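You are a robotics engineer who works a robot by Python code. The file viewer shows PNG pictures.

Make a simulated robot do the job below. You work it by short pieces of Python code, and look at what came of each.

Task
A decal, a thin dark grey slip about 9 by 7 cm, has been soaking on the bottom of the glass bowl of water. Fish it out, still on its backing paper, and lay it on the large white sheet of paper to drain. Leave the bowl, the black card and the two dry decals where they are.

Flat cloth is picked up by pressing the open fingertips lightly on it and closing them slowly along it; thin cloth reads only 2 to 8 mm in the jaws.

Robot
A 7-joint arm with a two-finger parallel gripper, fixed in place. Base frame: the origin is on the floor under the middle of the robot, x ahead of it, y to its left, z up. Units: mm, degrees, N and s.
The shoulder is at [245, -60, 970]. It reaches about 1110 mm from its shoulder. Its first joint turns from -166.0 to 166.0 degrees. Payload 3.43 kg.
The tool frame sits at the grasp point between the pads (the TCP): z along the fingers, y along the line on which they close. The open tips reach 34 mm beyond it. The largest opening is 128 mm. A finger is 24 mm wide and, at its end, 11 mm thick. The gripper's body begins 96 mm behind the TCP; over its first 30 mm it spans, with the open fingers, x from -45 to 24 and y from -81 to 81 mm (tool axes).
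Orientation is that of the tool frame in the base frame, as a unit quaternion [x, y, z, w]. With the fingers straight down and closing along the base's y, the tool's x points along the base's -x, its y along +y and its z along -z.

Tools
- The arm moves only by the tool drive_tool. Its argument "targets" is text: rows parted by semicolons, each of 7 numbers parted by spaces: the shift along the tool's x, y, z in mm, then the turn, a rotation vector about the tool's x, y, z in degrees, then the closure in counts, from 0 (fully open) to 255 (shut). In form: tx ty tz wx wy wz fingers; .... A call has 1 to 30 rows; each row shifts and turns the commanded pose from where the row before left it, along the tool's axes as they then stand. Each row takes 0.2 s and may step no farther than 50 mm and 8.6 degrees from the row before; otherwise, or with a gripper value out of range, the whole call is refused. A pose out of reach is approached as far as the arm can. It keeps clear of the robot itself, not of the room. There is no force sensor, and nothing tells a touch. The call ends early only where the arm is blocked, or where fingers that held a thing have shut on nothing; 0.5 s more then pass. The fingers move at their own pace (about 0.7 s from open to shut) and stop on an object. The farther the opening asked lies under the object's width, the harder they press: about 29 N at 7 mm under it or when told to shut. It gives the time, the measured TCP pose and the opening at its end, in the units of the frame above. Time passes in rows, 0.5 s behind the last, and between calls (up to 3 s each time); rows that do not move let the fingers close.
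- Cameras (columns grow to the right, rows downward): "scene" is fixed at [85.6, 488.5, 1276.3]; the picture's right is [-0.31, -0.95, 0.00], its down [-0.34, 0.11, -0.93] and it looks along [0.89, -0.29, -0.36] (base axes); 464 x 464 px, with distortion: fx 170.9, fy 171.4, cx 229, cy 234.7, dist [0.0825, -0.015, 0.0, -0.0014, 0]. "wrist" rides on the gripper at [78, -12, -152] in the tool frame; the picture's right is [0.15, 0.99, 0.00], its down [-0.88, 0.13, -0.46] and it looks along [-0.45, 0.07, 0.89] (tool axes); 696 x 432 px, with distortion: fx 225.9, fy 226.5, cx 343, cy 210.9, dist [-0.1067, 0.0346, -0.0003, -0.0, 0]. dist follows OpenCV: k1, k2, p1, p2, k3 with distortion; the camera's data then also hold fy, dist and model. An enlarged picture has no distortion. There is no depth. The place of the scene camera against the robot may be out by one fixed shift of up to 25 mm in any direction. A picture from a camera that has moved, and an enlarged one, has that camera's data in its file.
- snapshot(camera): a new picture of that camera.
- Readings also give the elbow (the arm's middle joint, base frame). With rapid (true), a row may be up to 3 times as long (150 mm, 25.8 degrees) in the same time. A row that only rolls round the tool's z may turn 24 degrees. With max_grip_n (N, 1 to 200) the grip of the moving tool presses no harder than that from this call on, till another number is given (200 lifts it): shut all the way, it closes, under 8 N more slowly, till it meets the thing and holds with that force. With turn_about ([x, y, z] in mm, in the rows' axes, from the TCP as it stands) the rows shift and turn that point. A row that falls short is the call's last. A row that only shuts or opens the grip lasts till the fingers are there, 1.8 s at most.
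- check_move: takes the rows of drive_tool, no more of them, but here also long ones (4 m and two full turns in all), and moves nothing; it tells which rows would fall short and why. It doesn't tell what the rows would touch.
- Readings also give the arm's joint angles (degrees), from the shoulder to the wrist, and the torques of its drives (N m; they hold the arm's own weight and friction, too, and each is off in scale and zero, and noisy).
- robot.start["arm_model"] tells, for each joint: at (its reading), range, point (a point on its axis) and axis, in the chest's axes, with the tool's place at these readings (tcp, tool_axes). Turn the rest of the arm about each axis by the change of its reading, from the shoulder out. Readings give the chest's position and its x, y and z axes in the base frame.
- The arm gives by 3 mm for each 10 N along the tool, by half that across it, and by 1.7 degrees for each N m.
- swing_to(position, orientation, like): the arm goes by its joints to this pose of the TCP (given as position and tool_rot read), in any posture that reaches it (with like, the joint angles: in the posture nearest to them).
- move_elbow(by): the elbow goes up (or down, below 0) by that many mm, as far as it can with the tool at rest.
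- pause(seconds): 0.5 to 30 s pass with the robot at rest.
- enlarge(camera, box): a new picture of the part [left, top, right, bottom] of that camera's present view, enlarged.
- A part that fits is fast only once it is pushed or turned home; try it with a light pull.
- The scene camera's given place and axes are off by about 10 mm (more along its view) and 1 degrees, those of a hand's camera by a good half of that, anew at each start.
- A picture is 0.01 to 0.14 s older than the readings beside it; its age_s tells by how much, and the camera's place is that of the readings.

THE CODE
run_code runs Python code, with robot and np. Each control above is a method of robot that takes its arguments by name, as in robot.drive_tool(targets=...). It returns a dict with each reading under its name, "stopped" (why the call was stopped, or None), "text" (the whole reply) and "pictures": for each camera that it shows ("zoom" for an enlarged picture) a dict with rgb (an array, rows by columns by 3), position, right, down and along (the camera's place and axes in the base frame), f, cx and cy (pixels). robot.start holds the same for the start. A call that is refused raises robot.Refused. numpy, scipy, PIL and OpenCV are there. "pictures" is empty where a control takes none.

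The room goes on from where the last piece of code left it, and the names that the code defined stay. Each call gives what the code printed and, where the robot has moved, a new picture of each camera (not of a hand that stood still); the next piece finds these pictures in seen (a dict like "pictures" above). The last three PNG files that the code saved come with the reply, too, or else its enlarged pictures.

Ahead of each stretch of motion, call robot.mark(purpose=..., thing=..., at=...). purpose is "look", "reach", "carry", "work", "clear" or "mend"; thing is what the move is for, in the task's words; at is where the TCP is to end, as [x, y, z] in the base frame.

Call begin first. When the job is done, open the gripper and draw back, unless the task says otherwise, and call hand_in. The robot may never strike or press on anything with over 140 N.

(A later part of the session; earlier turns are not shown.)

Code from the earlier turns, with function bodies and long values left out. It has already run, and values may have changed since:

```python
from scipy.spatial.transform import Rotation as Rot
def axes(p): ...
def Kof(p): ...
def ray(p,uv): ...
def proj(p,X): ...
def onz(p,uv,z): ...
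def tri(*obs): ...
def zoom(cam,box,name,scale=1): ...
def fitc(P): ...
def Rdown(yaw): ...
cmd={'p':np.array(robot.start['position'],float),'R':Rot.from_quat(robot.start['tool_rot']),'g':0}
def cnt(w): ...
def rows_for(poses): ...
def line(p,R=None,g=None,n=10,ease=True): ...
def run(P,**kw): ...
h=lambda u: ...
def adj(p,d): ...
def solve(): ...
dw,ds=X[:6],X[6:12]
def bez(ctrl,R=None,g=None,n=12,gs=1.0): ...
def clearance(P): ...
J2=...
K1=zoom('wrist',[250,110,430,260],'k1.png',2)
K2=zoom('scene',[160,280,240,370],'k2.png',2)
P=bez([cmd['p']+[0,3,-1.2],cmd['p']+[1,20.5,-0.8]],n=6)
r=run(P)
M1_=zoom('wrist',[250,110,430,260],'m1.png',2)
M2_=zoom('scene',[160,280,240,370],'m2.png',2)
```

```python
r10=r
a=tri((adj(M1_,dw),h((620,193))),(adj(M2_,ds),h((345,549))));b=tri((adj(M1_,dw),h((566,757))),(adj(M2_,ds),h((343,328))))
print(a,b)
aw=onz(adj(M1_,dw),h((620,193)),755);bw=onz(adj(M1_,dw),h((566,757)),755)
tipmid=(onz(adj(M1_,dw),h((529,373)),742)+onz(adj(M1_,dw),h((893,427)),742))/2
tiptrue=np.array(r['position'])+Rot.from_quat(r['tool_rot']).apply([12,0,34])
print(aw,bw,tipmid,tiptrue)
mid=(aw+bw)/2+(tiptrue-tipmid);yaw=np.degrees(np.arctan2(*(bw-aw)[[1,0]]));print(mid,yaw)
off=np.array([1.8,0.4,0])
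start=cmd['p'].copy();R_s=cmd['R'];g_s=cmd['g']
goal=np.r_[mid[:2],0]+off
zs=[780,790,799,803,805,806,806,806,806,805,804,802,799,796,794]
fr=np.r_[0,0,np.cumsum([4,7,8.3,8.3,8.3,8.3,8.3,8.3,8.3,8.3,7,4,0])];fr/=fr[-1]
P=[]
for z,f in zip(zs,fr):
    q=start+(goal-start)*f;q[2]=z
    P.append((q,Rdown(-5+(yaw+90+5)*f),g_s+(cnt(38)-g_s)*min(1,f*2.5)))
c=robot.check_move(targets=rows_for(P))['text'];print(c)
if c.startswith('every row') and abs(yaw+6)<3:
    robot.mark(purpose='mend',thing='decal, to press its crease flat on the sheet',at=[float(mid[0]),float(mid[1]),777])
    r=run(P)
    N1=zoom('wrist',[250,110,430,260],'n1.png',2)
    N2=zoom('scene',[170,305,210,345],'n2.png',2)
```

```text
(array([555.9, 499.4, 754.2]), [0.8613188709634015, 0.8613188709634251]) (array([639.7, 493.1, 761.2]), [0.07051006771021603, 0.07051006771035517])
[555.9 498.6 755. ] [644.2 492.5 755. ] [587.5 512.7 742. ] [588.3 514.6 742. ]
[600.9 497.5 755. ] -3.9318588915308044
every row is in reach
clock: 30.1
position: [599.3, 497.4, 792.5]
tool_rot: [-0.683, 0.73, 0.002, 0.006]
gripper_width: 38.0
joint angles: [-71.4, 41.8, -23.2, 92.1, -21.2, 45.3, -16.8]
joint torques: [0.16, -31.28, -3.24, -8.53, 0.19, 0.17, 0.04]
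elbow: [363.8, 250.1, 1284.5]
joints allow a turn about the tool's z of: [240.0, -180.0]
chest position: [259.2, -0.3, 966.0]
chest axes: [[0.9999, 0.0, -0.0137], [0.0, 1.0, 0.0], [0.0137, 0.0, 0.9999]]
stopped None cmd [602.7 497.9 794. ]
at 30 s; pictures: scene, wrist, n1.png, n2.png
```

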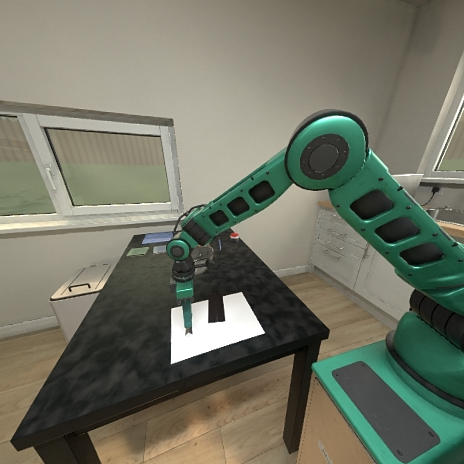

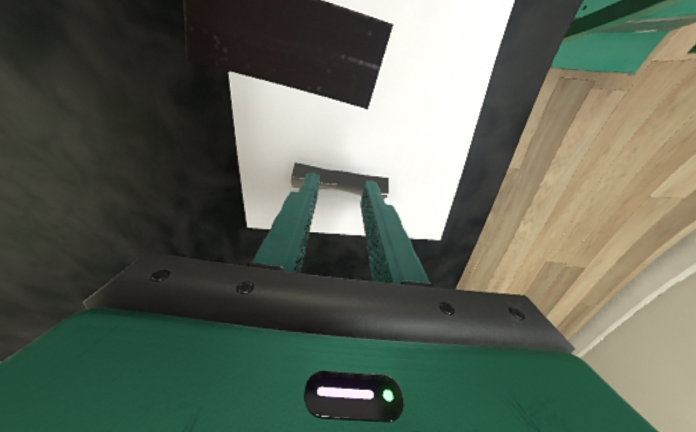

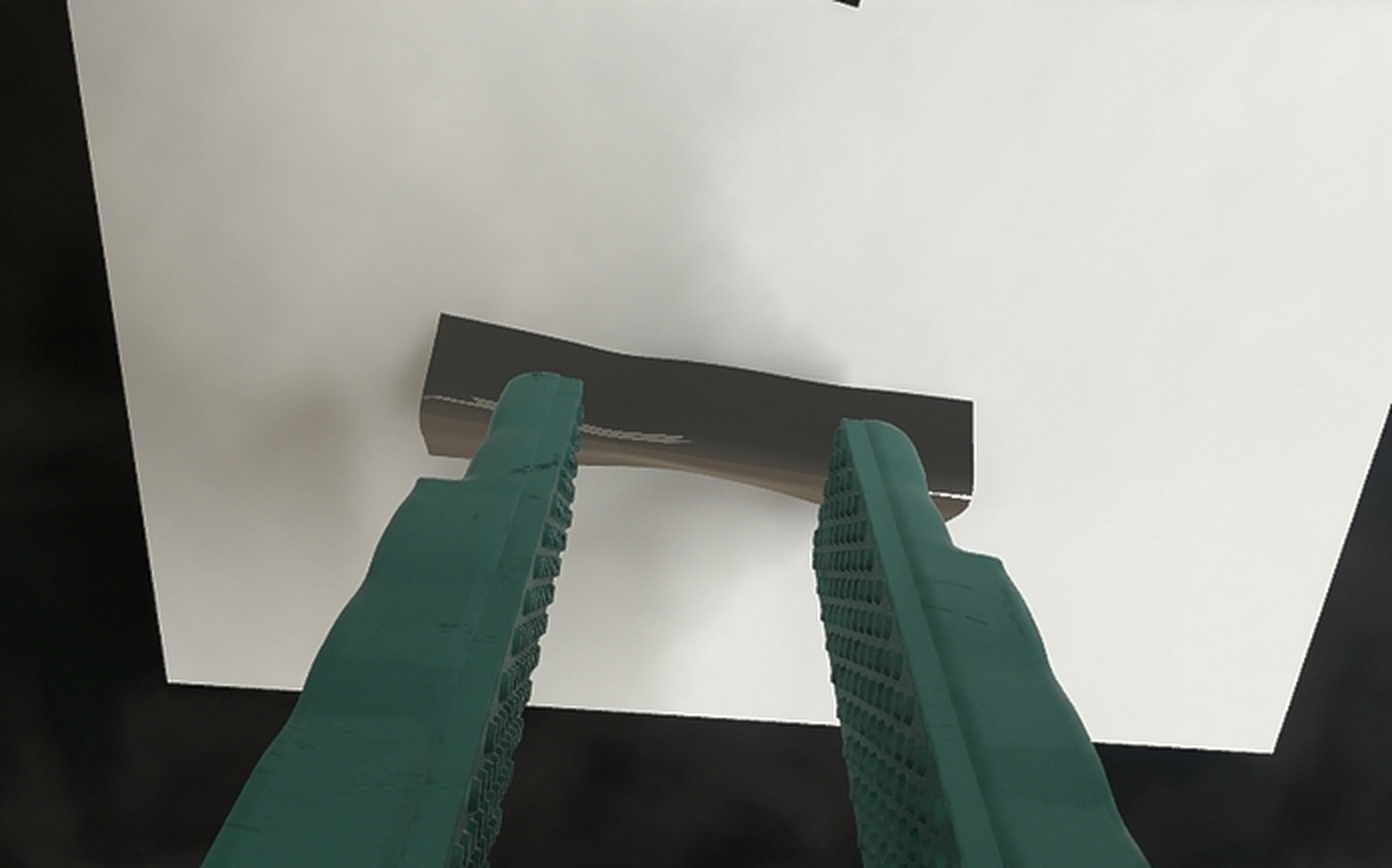

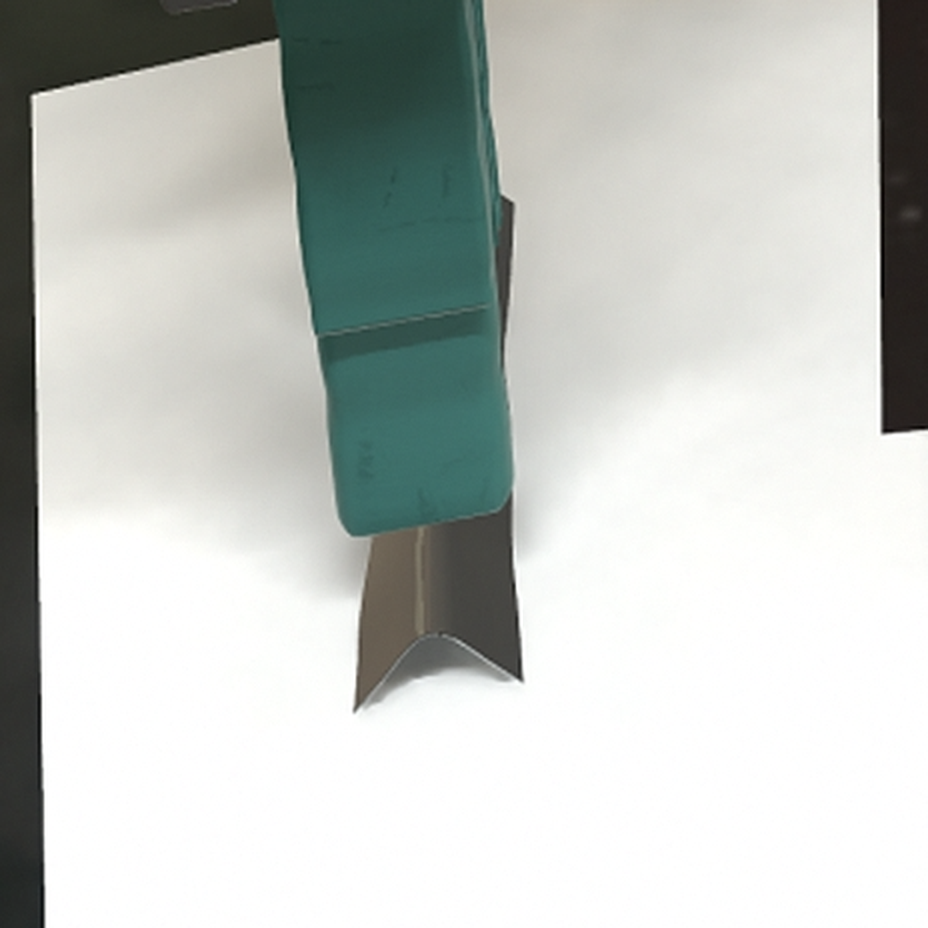

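```python
r=run(line(cmd['p']+[0,0,-7.5],n=4))
O1=zoom('wrist',[250,110,430,260],'o1.png',2)
O2=zoom('scene',[170,305,210,345],'o2.png',2)
```

```text
clock: 31.2
position: [599.9, 496.7, 785.8]
tool_rot: [-0.683, 0.73, 0.002, 0.006]
gripper_width: 38.0
joint angles: [-71.4, 42.3, -23.1, 92.2, -21.0, 44.7, -16.8]
joint torques: [-0.17, -30.86, -3.11, -8.68, 0.11, 0.18, -0.01]
elbow: [367.4, 253.0, 1278.7]
joints allow a turn about the tool's z of: [230.0, -180.0]
chest position: [259.2, -0.2, 965.9]
chest axes: [[0.9999, 0.0, -0.0137], [0.0, 1.0, -0.0001], [0.0137, 0.0001, 0.9999]]
stopped None cmd [602.7 497.9 786.5]
at 31 s; pictures: scene, wrist, o1.png, o2.png
```

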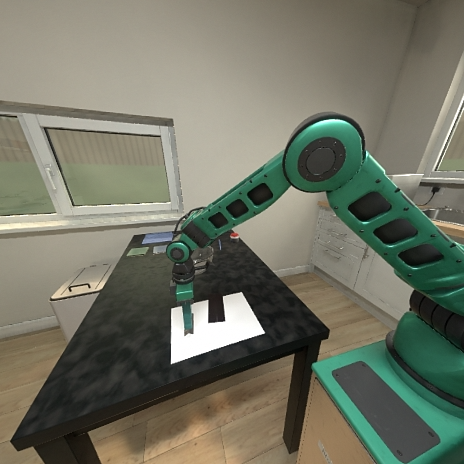

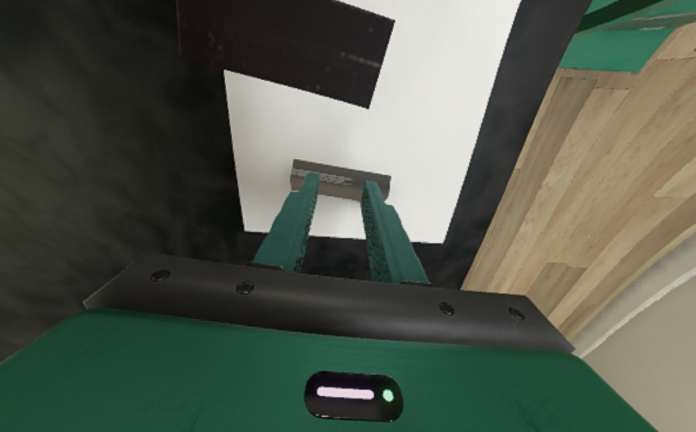

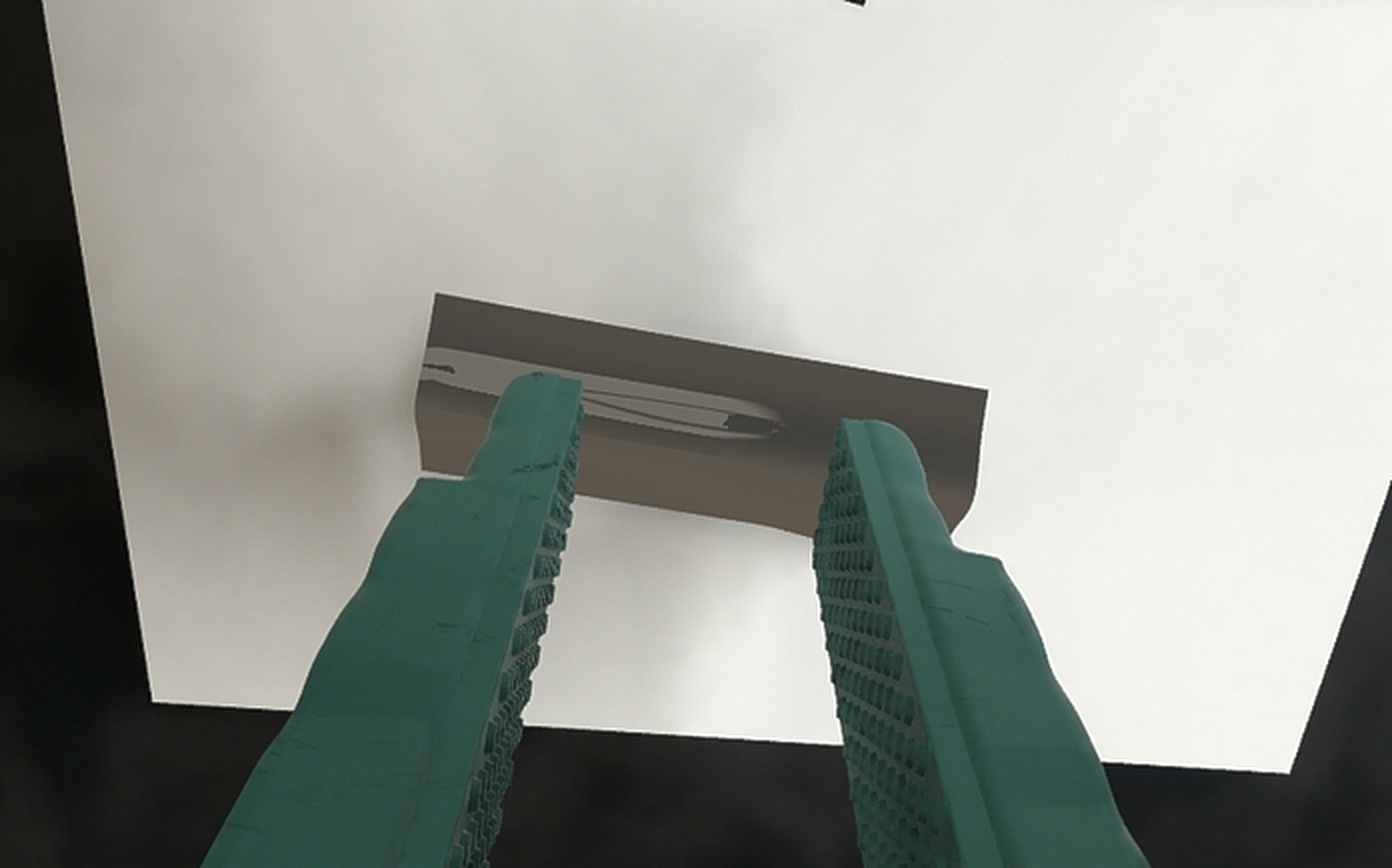

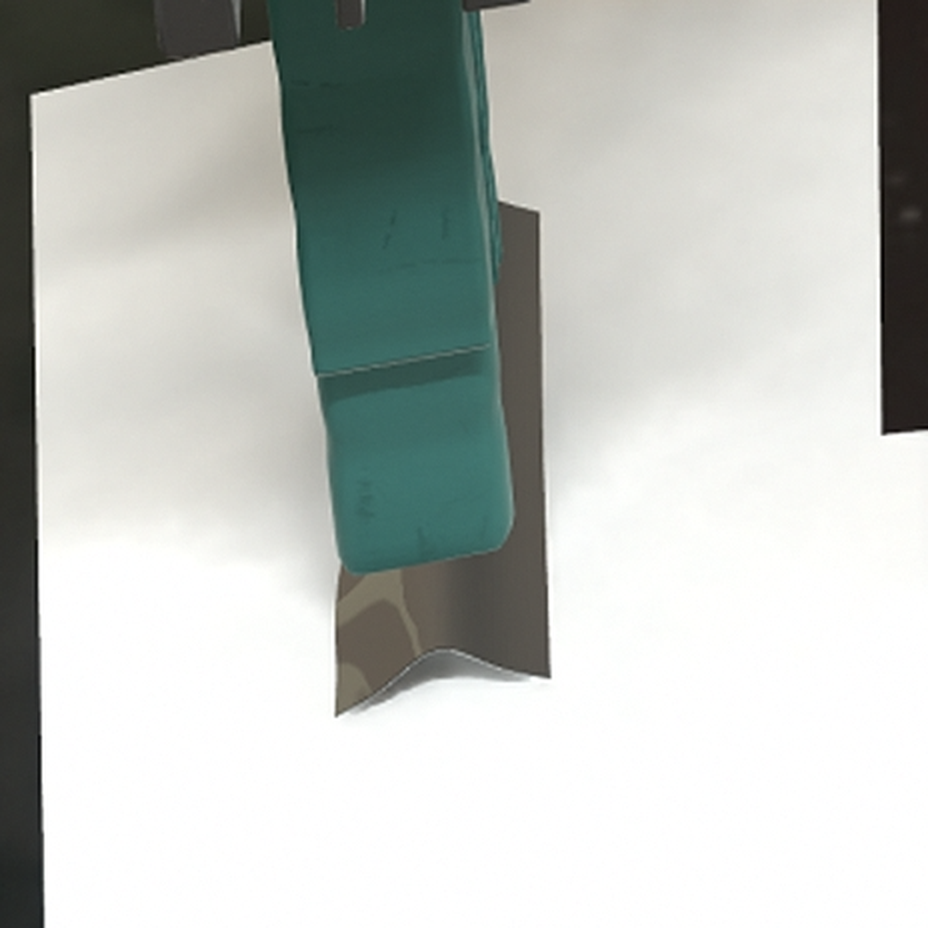

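```python
r=run(line(cmd['p']+[0,0,-10.5],n=5))
P1=zoom('wrist',[250,110,430,260],'p1.png',2)
P2=zoom('scene',[170,305,210,345],'p2.png',2)
```

```text
clock: 32.5
position: [600.8, 495.7, 774.7]
tool_rot: [-0.683, 0.731, 0.002, 0.006]
gripper_width: 38.0
joint angles: [-72.2, 43.3, -24.7, 92.5, -22.5, 43.4, -16.2]
joint torques: [0.21, -30.02, -3.15, -7.13, 0.01, 0.15, 0.01]
elbow: [366.9, 259.2, 1275.8]
joints allow a turn about the tool's z of: [230.0, -180.0]
chest position: [259.1, -0.3, 966.0]
chest axes: [[0.9999, 0.0, -0.0137], [0.0, 1.0, 0.0], [0.0137, 0.0, 0.9999]]
stopped None cmd [602.7 497.9 776. ]
at 33 s; pictures: scene, wrist, p1.png, p2.png
```

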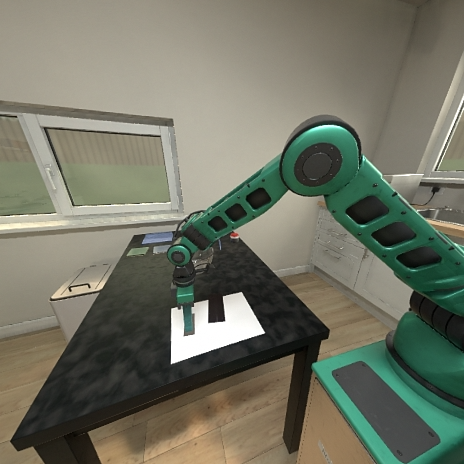

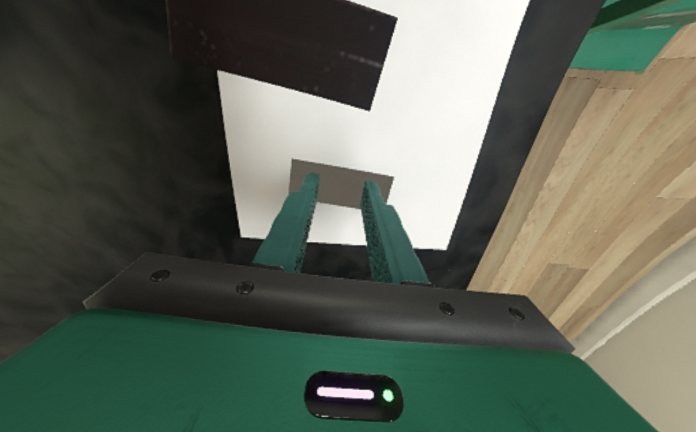

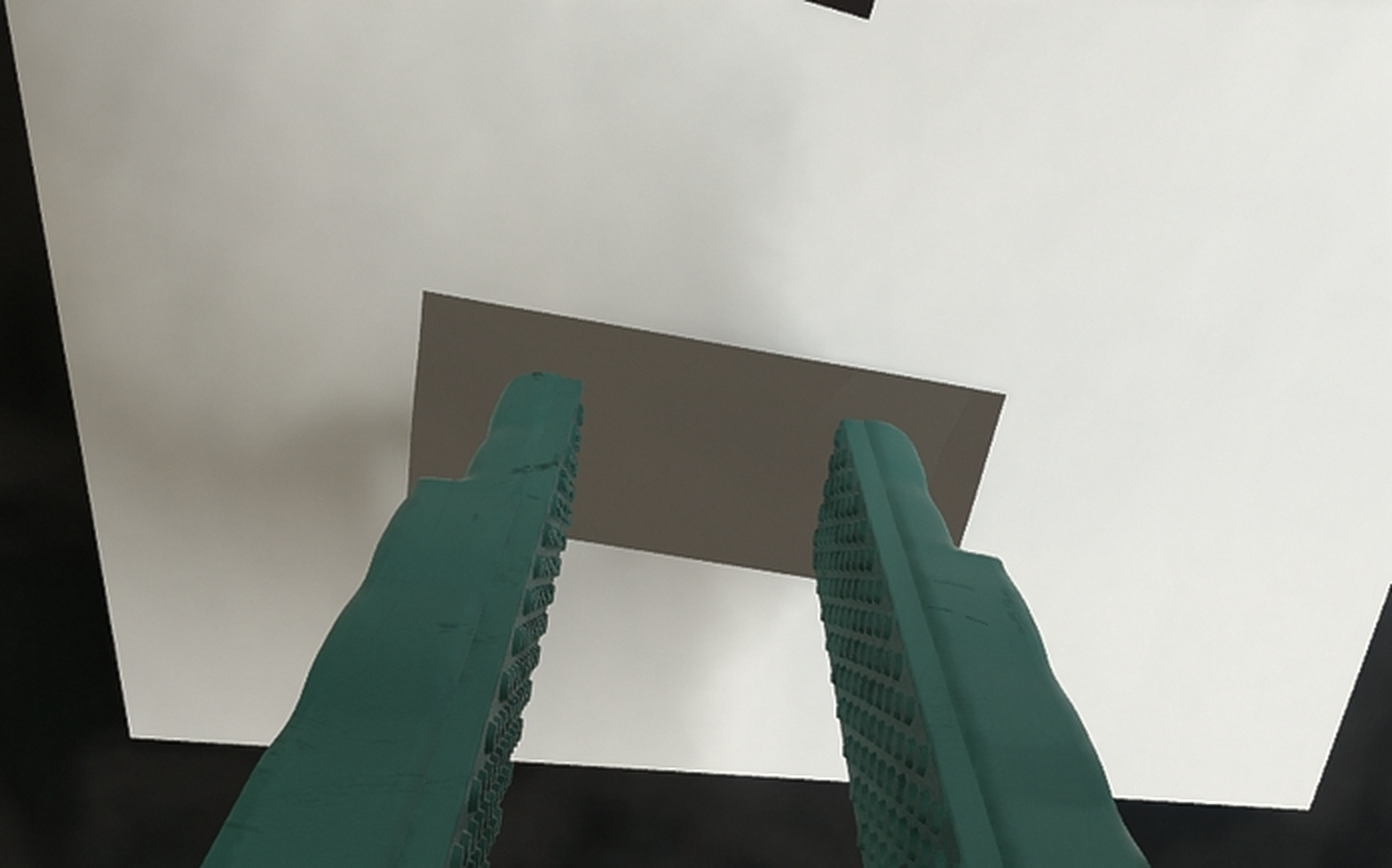

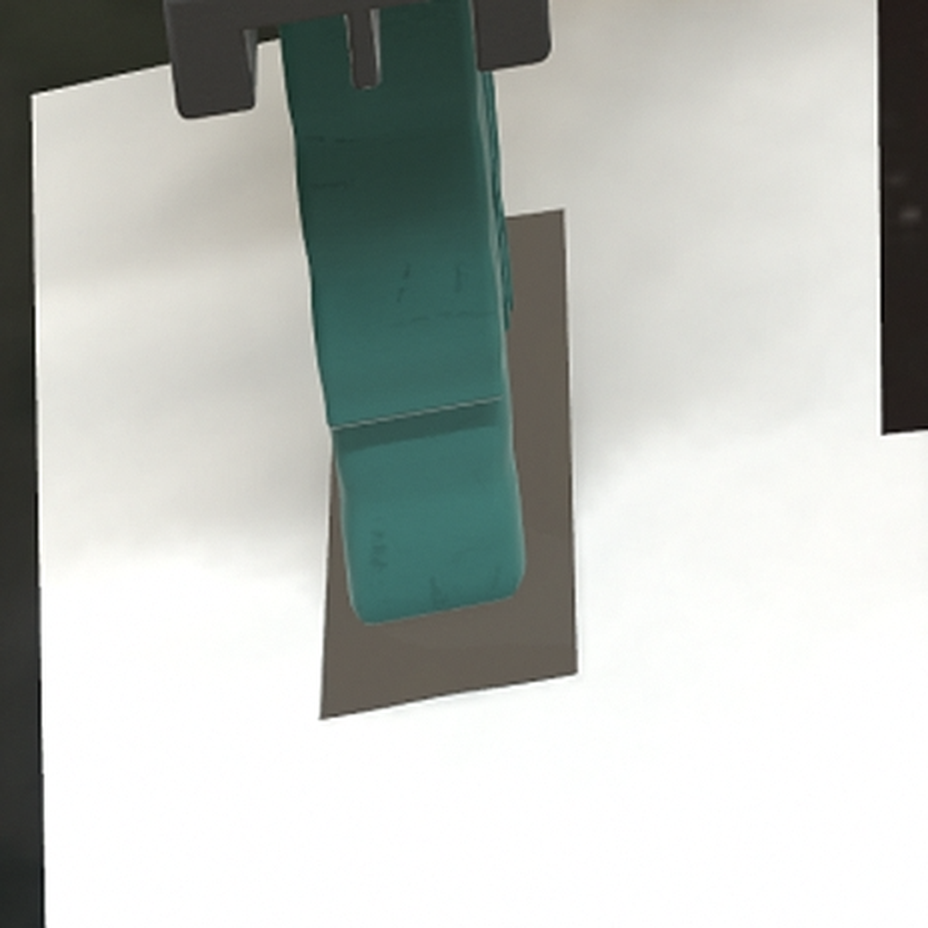

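```python
s=cmd['p'].copy();g0=cmd['g']
steps=[(0,0,3,1),(0,0,10,1),(0,0,22,1),(0,-2,42,1),(-1,-10,70,.75),(-3,-26,100,.45),(-6,-48,126,.15),(-9,-68,143,0),(-11,-80,151,0),(-12,-84,154,0)]
P=[(s+[a,b,c_],cmd['R'],g0*f) for a,b,c_,f in steps]
c=robot.check_move(targets=rows_for(P))['text'];print(c)
if c.startswith('every row'):
    robot.mark(purpose='clear',thing='decal on the large white sheet of paper',at=[float(v) for v in P[-1][0]])
    r=run(P)
    Q1=zoom('scene',[110,210,270,370],'q1.png',2)
    Q2=zoom('scene',[170,305,210,345],'q2.png',2)
    Q3=zoom('scene',[168,236,220,288],'q3.png',2)
```

```text
every row is in reach
clock: 35.0
position: [587.0, 412.3, 927.0]
tool_rot: [-0.683, 0.73, 0.004, 0.006]
gripper_width: 128.0
joint angles: [-74.7, 24.6, -29.2, 100.9, -20.0, 54.4, -21.8]
joint torques: [-0.62, -24.03, -2.24, -9.67, 0.14, 0.17, 0.05]
elbow: [321.5, 149.7, 1368.0]
joints allow a turn about the tool's z of: [210.0, -170.0]
chest position: [259.2, -0.3, 966.0]
chest axes: [[0.9999, 0.0, -0.0137], [0.0, 1.0, 0.0], [0.0137, 0.0, 0.9999]]
stopped None cmd [590.7 413.9 930. ]
at 35 s; pictures: scene, wrist, q1.png, q2.png, q3.png
```

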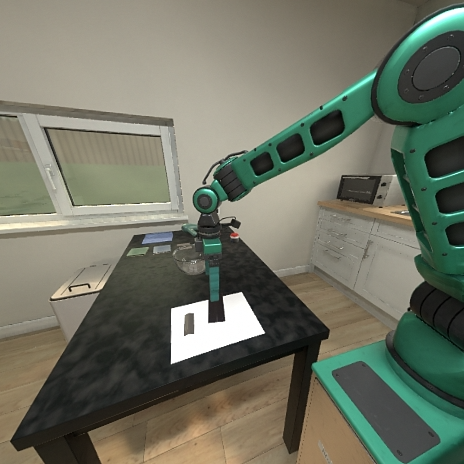

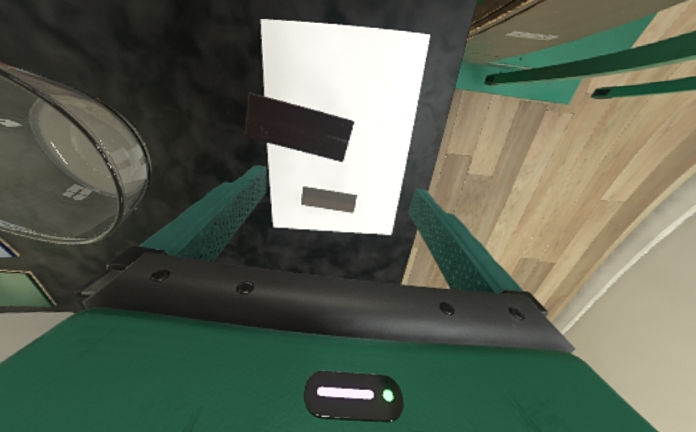

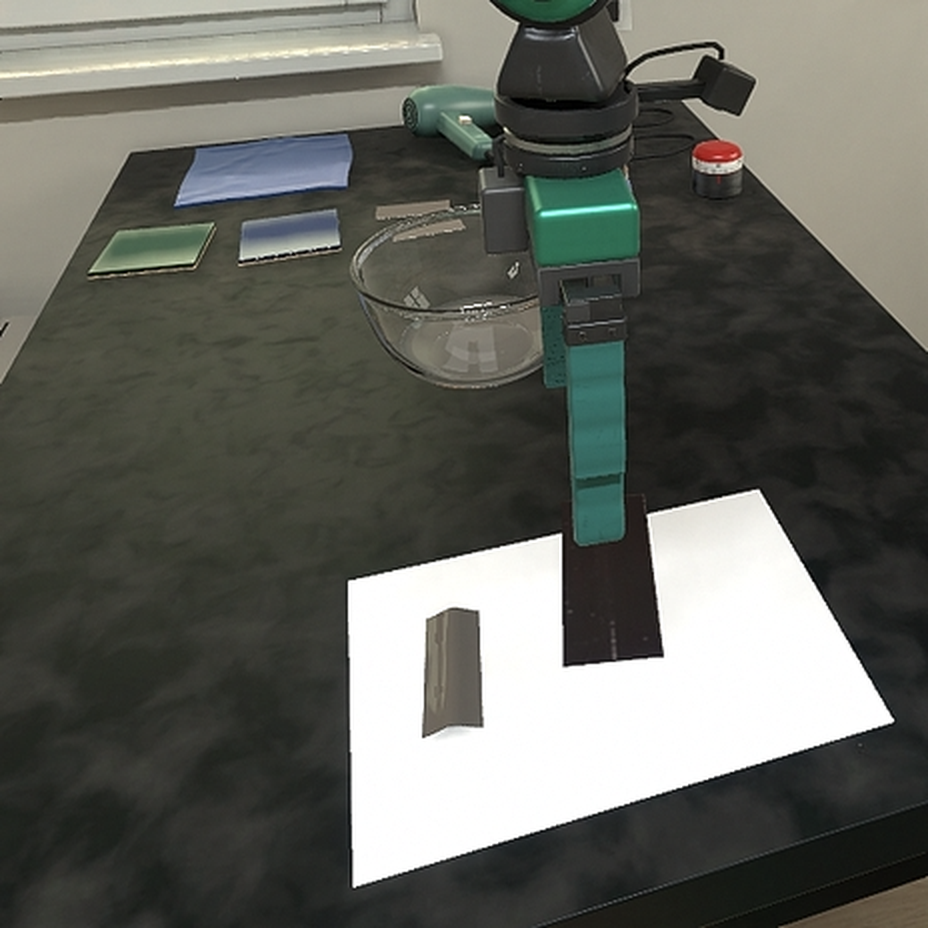

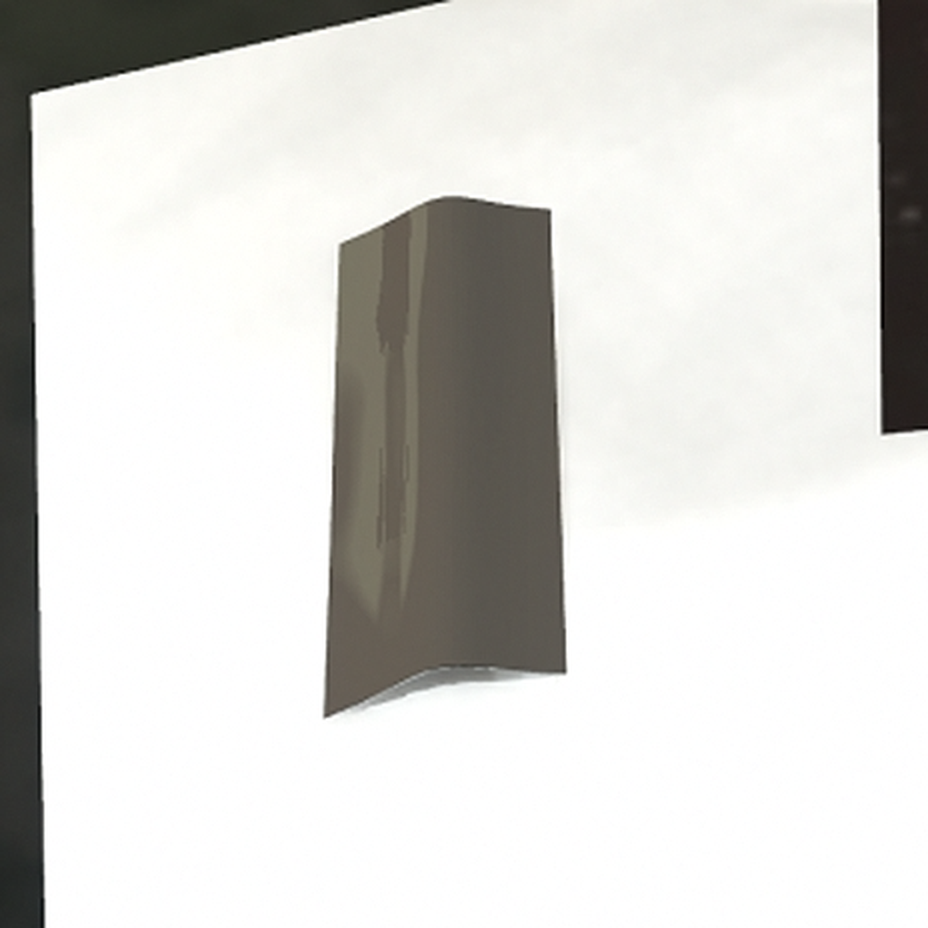

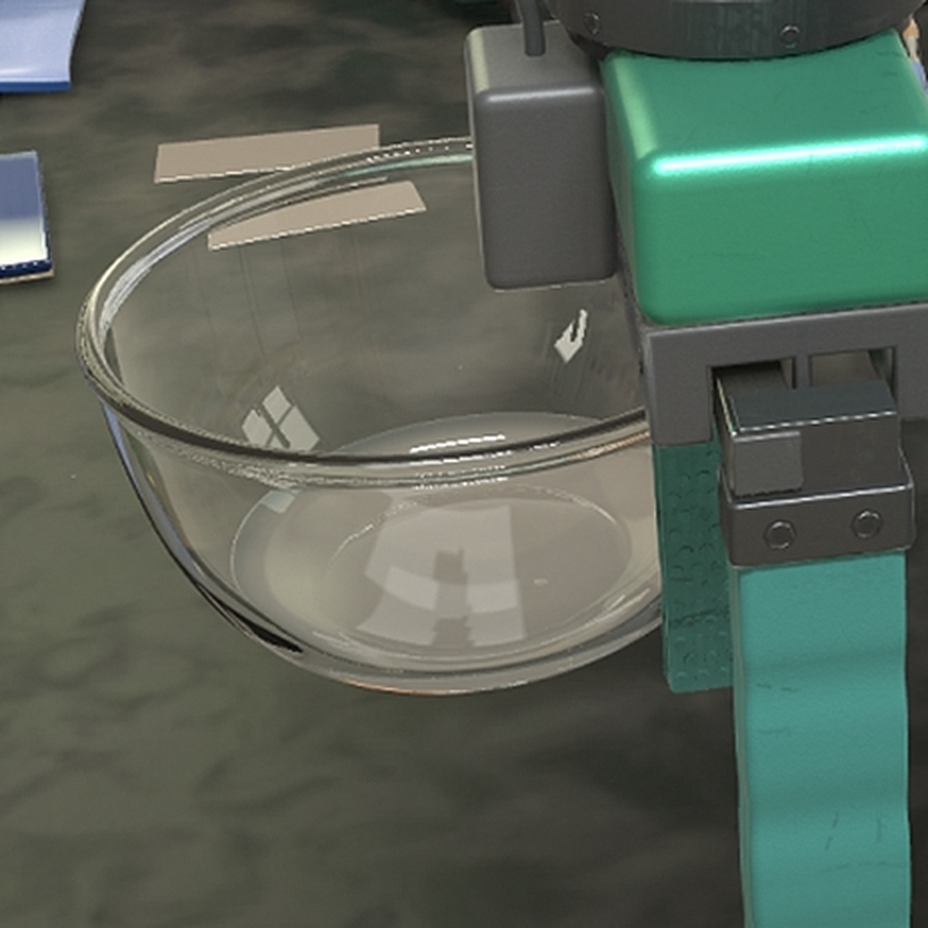

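Request:
hand_in()

```text
Handed in.
```

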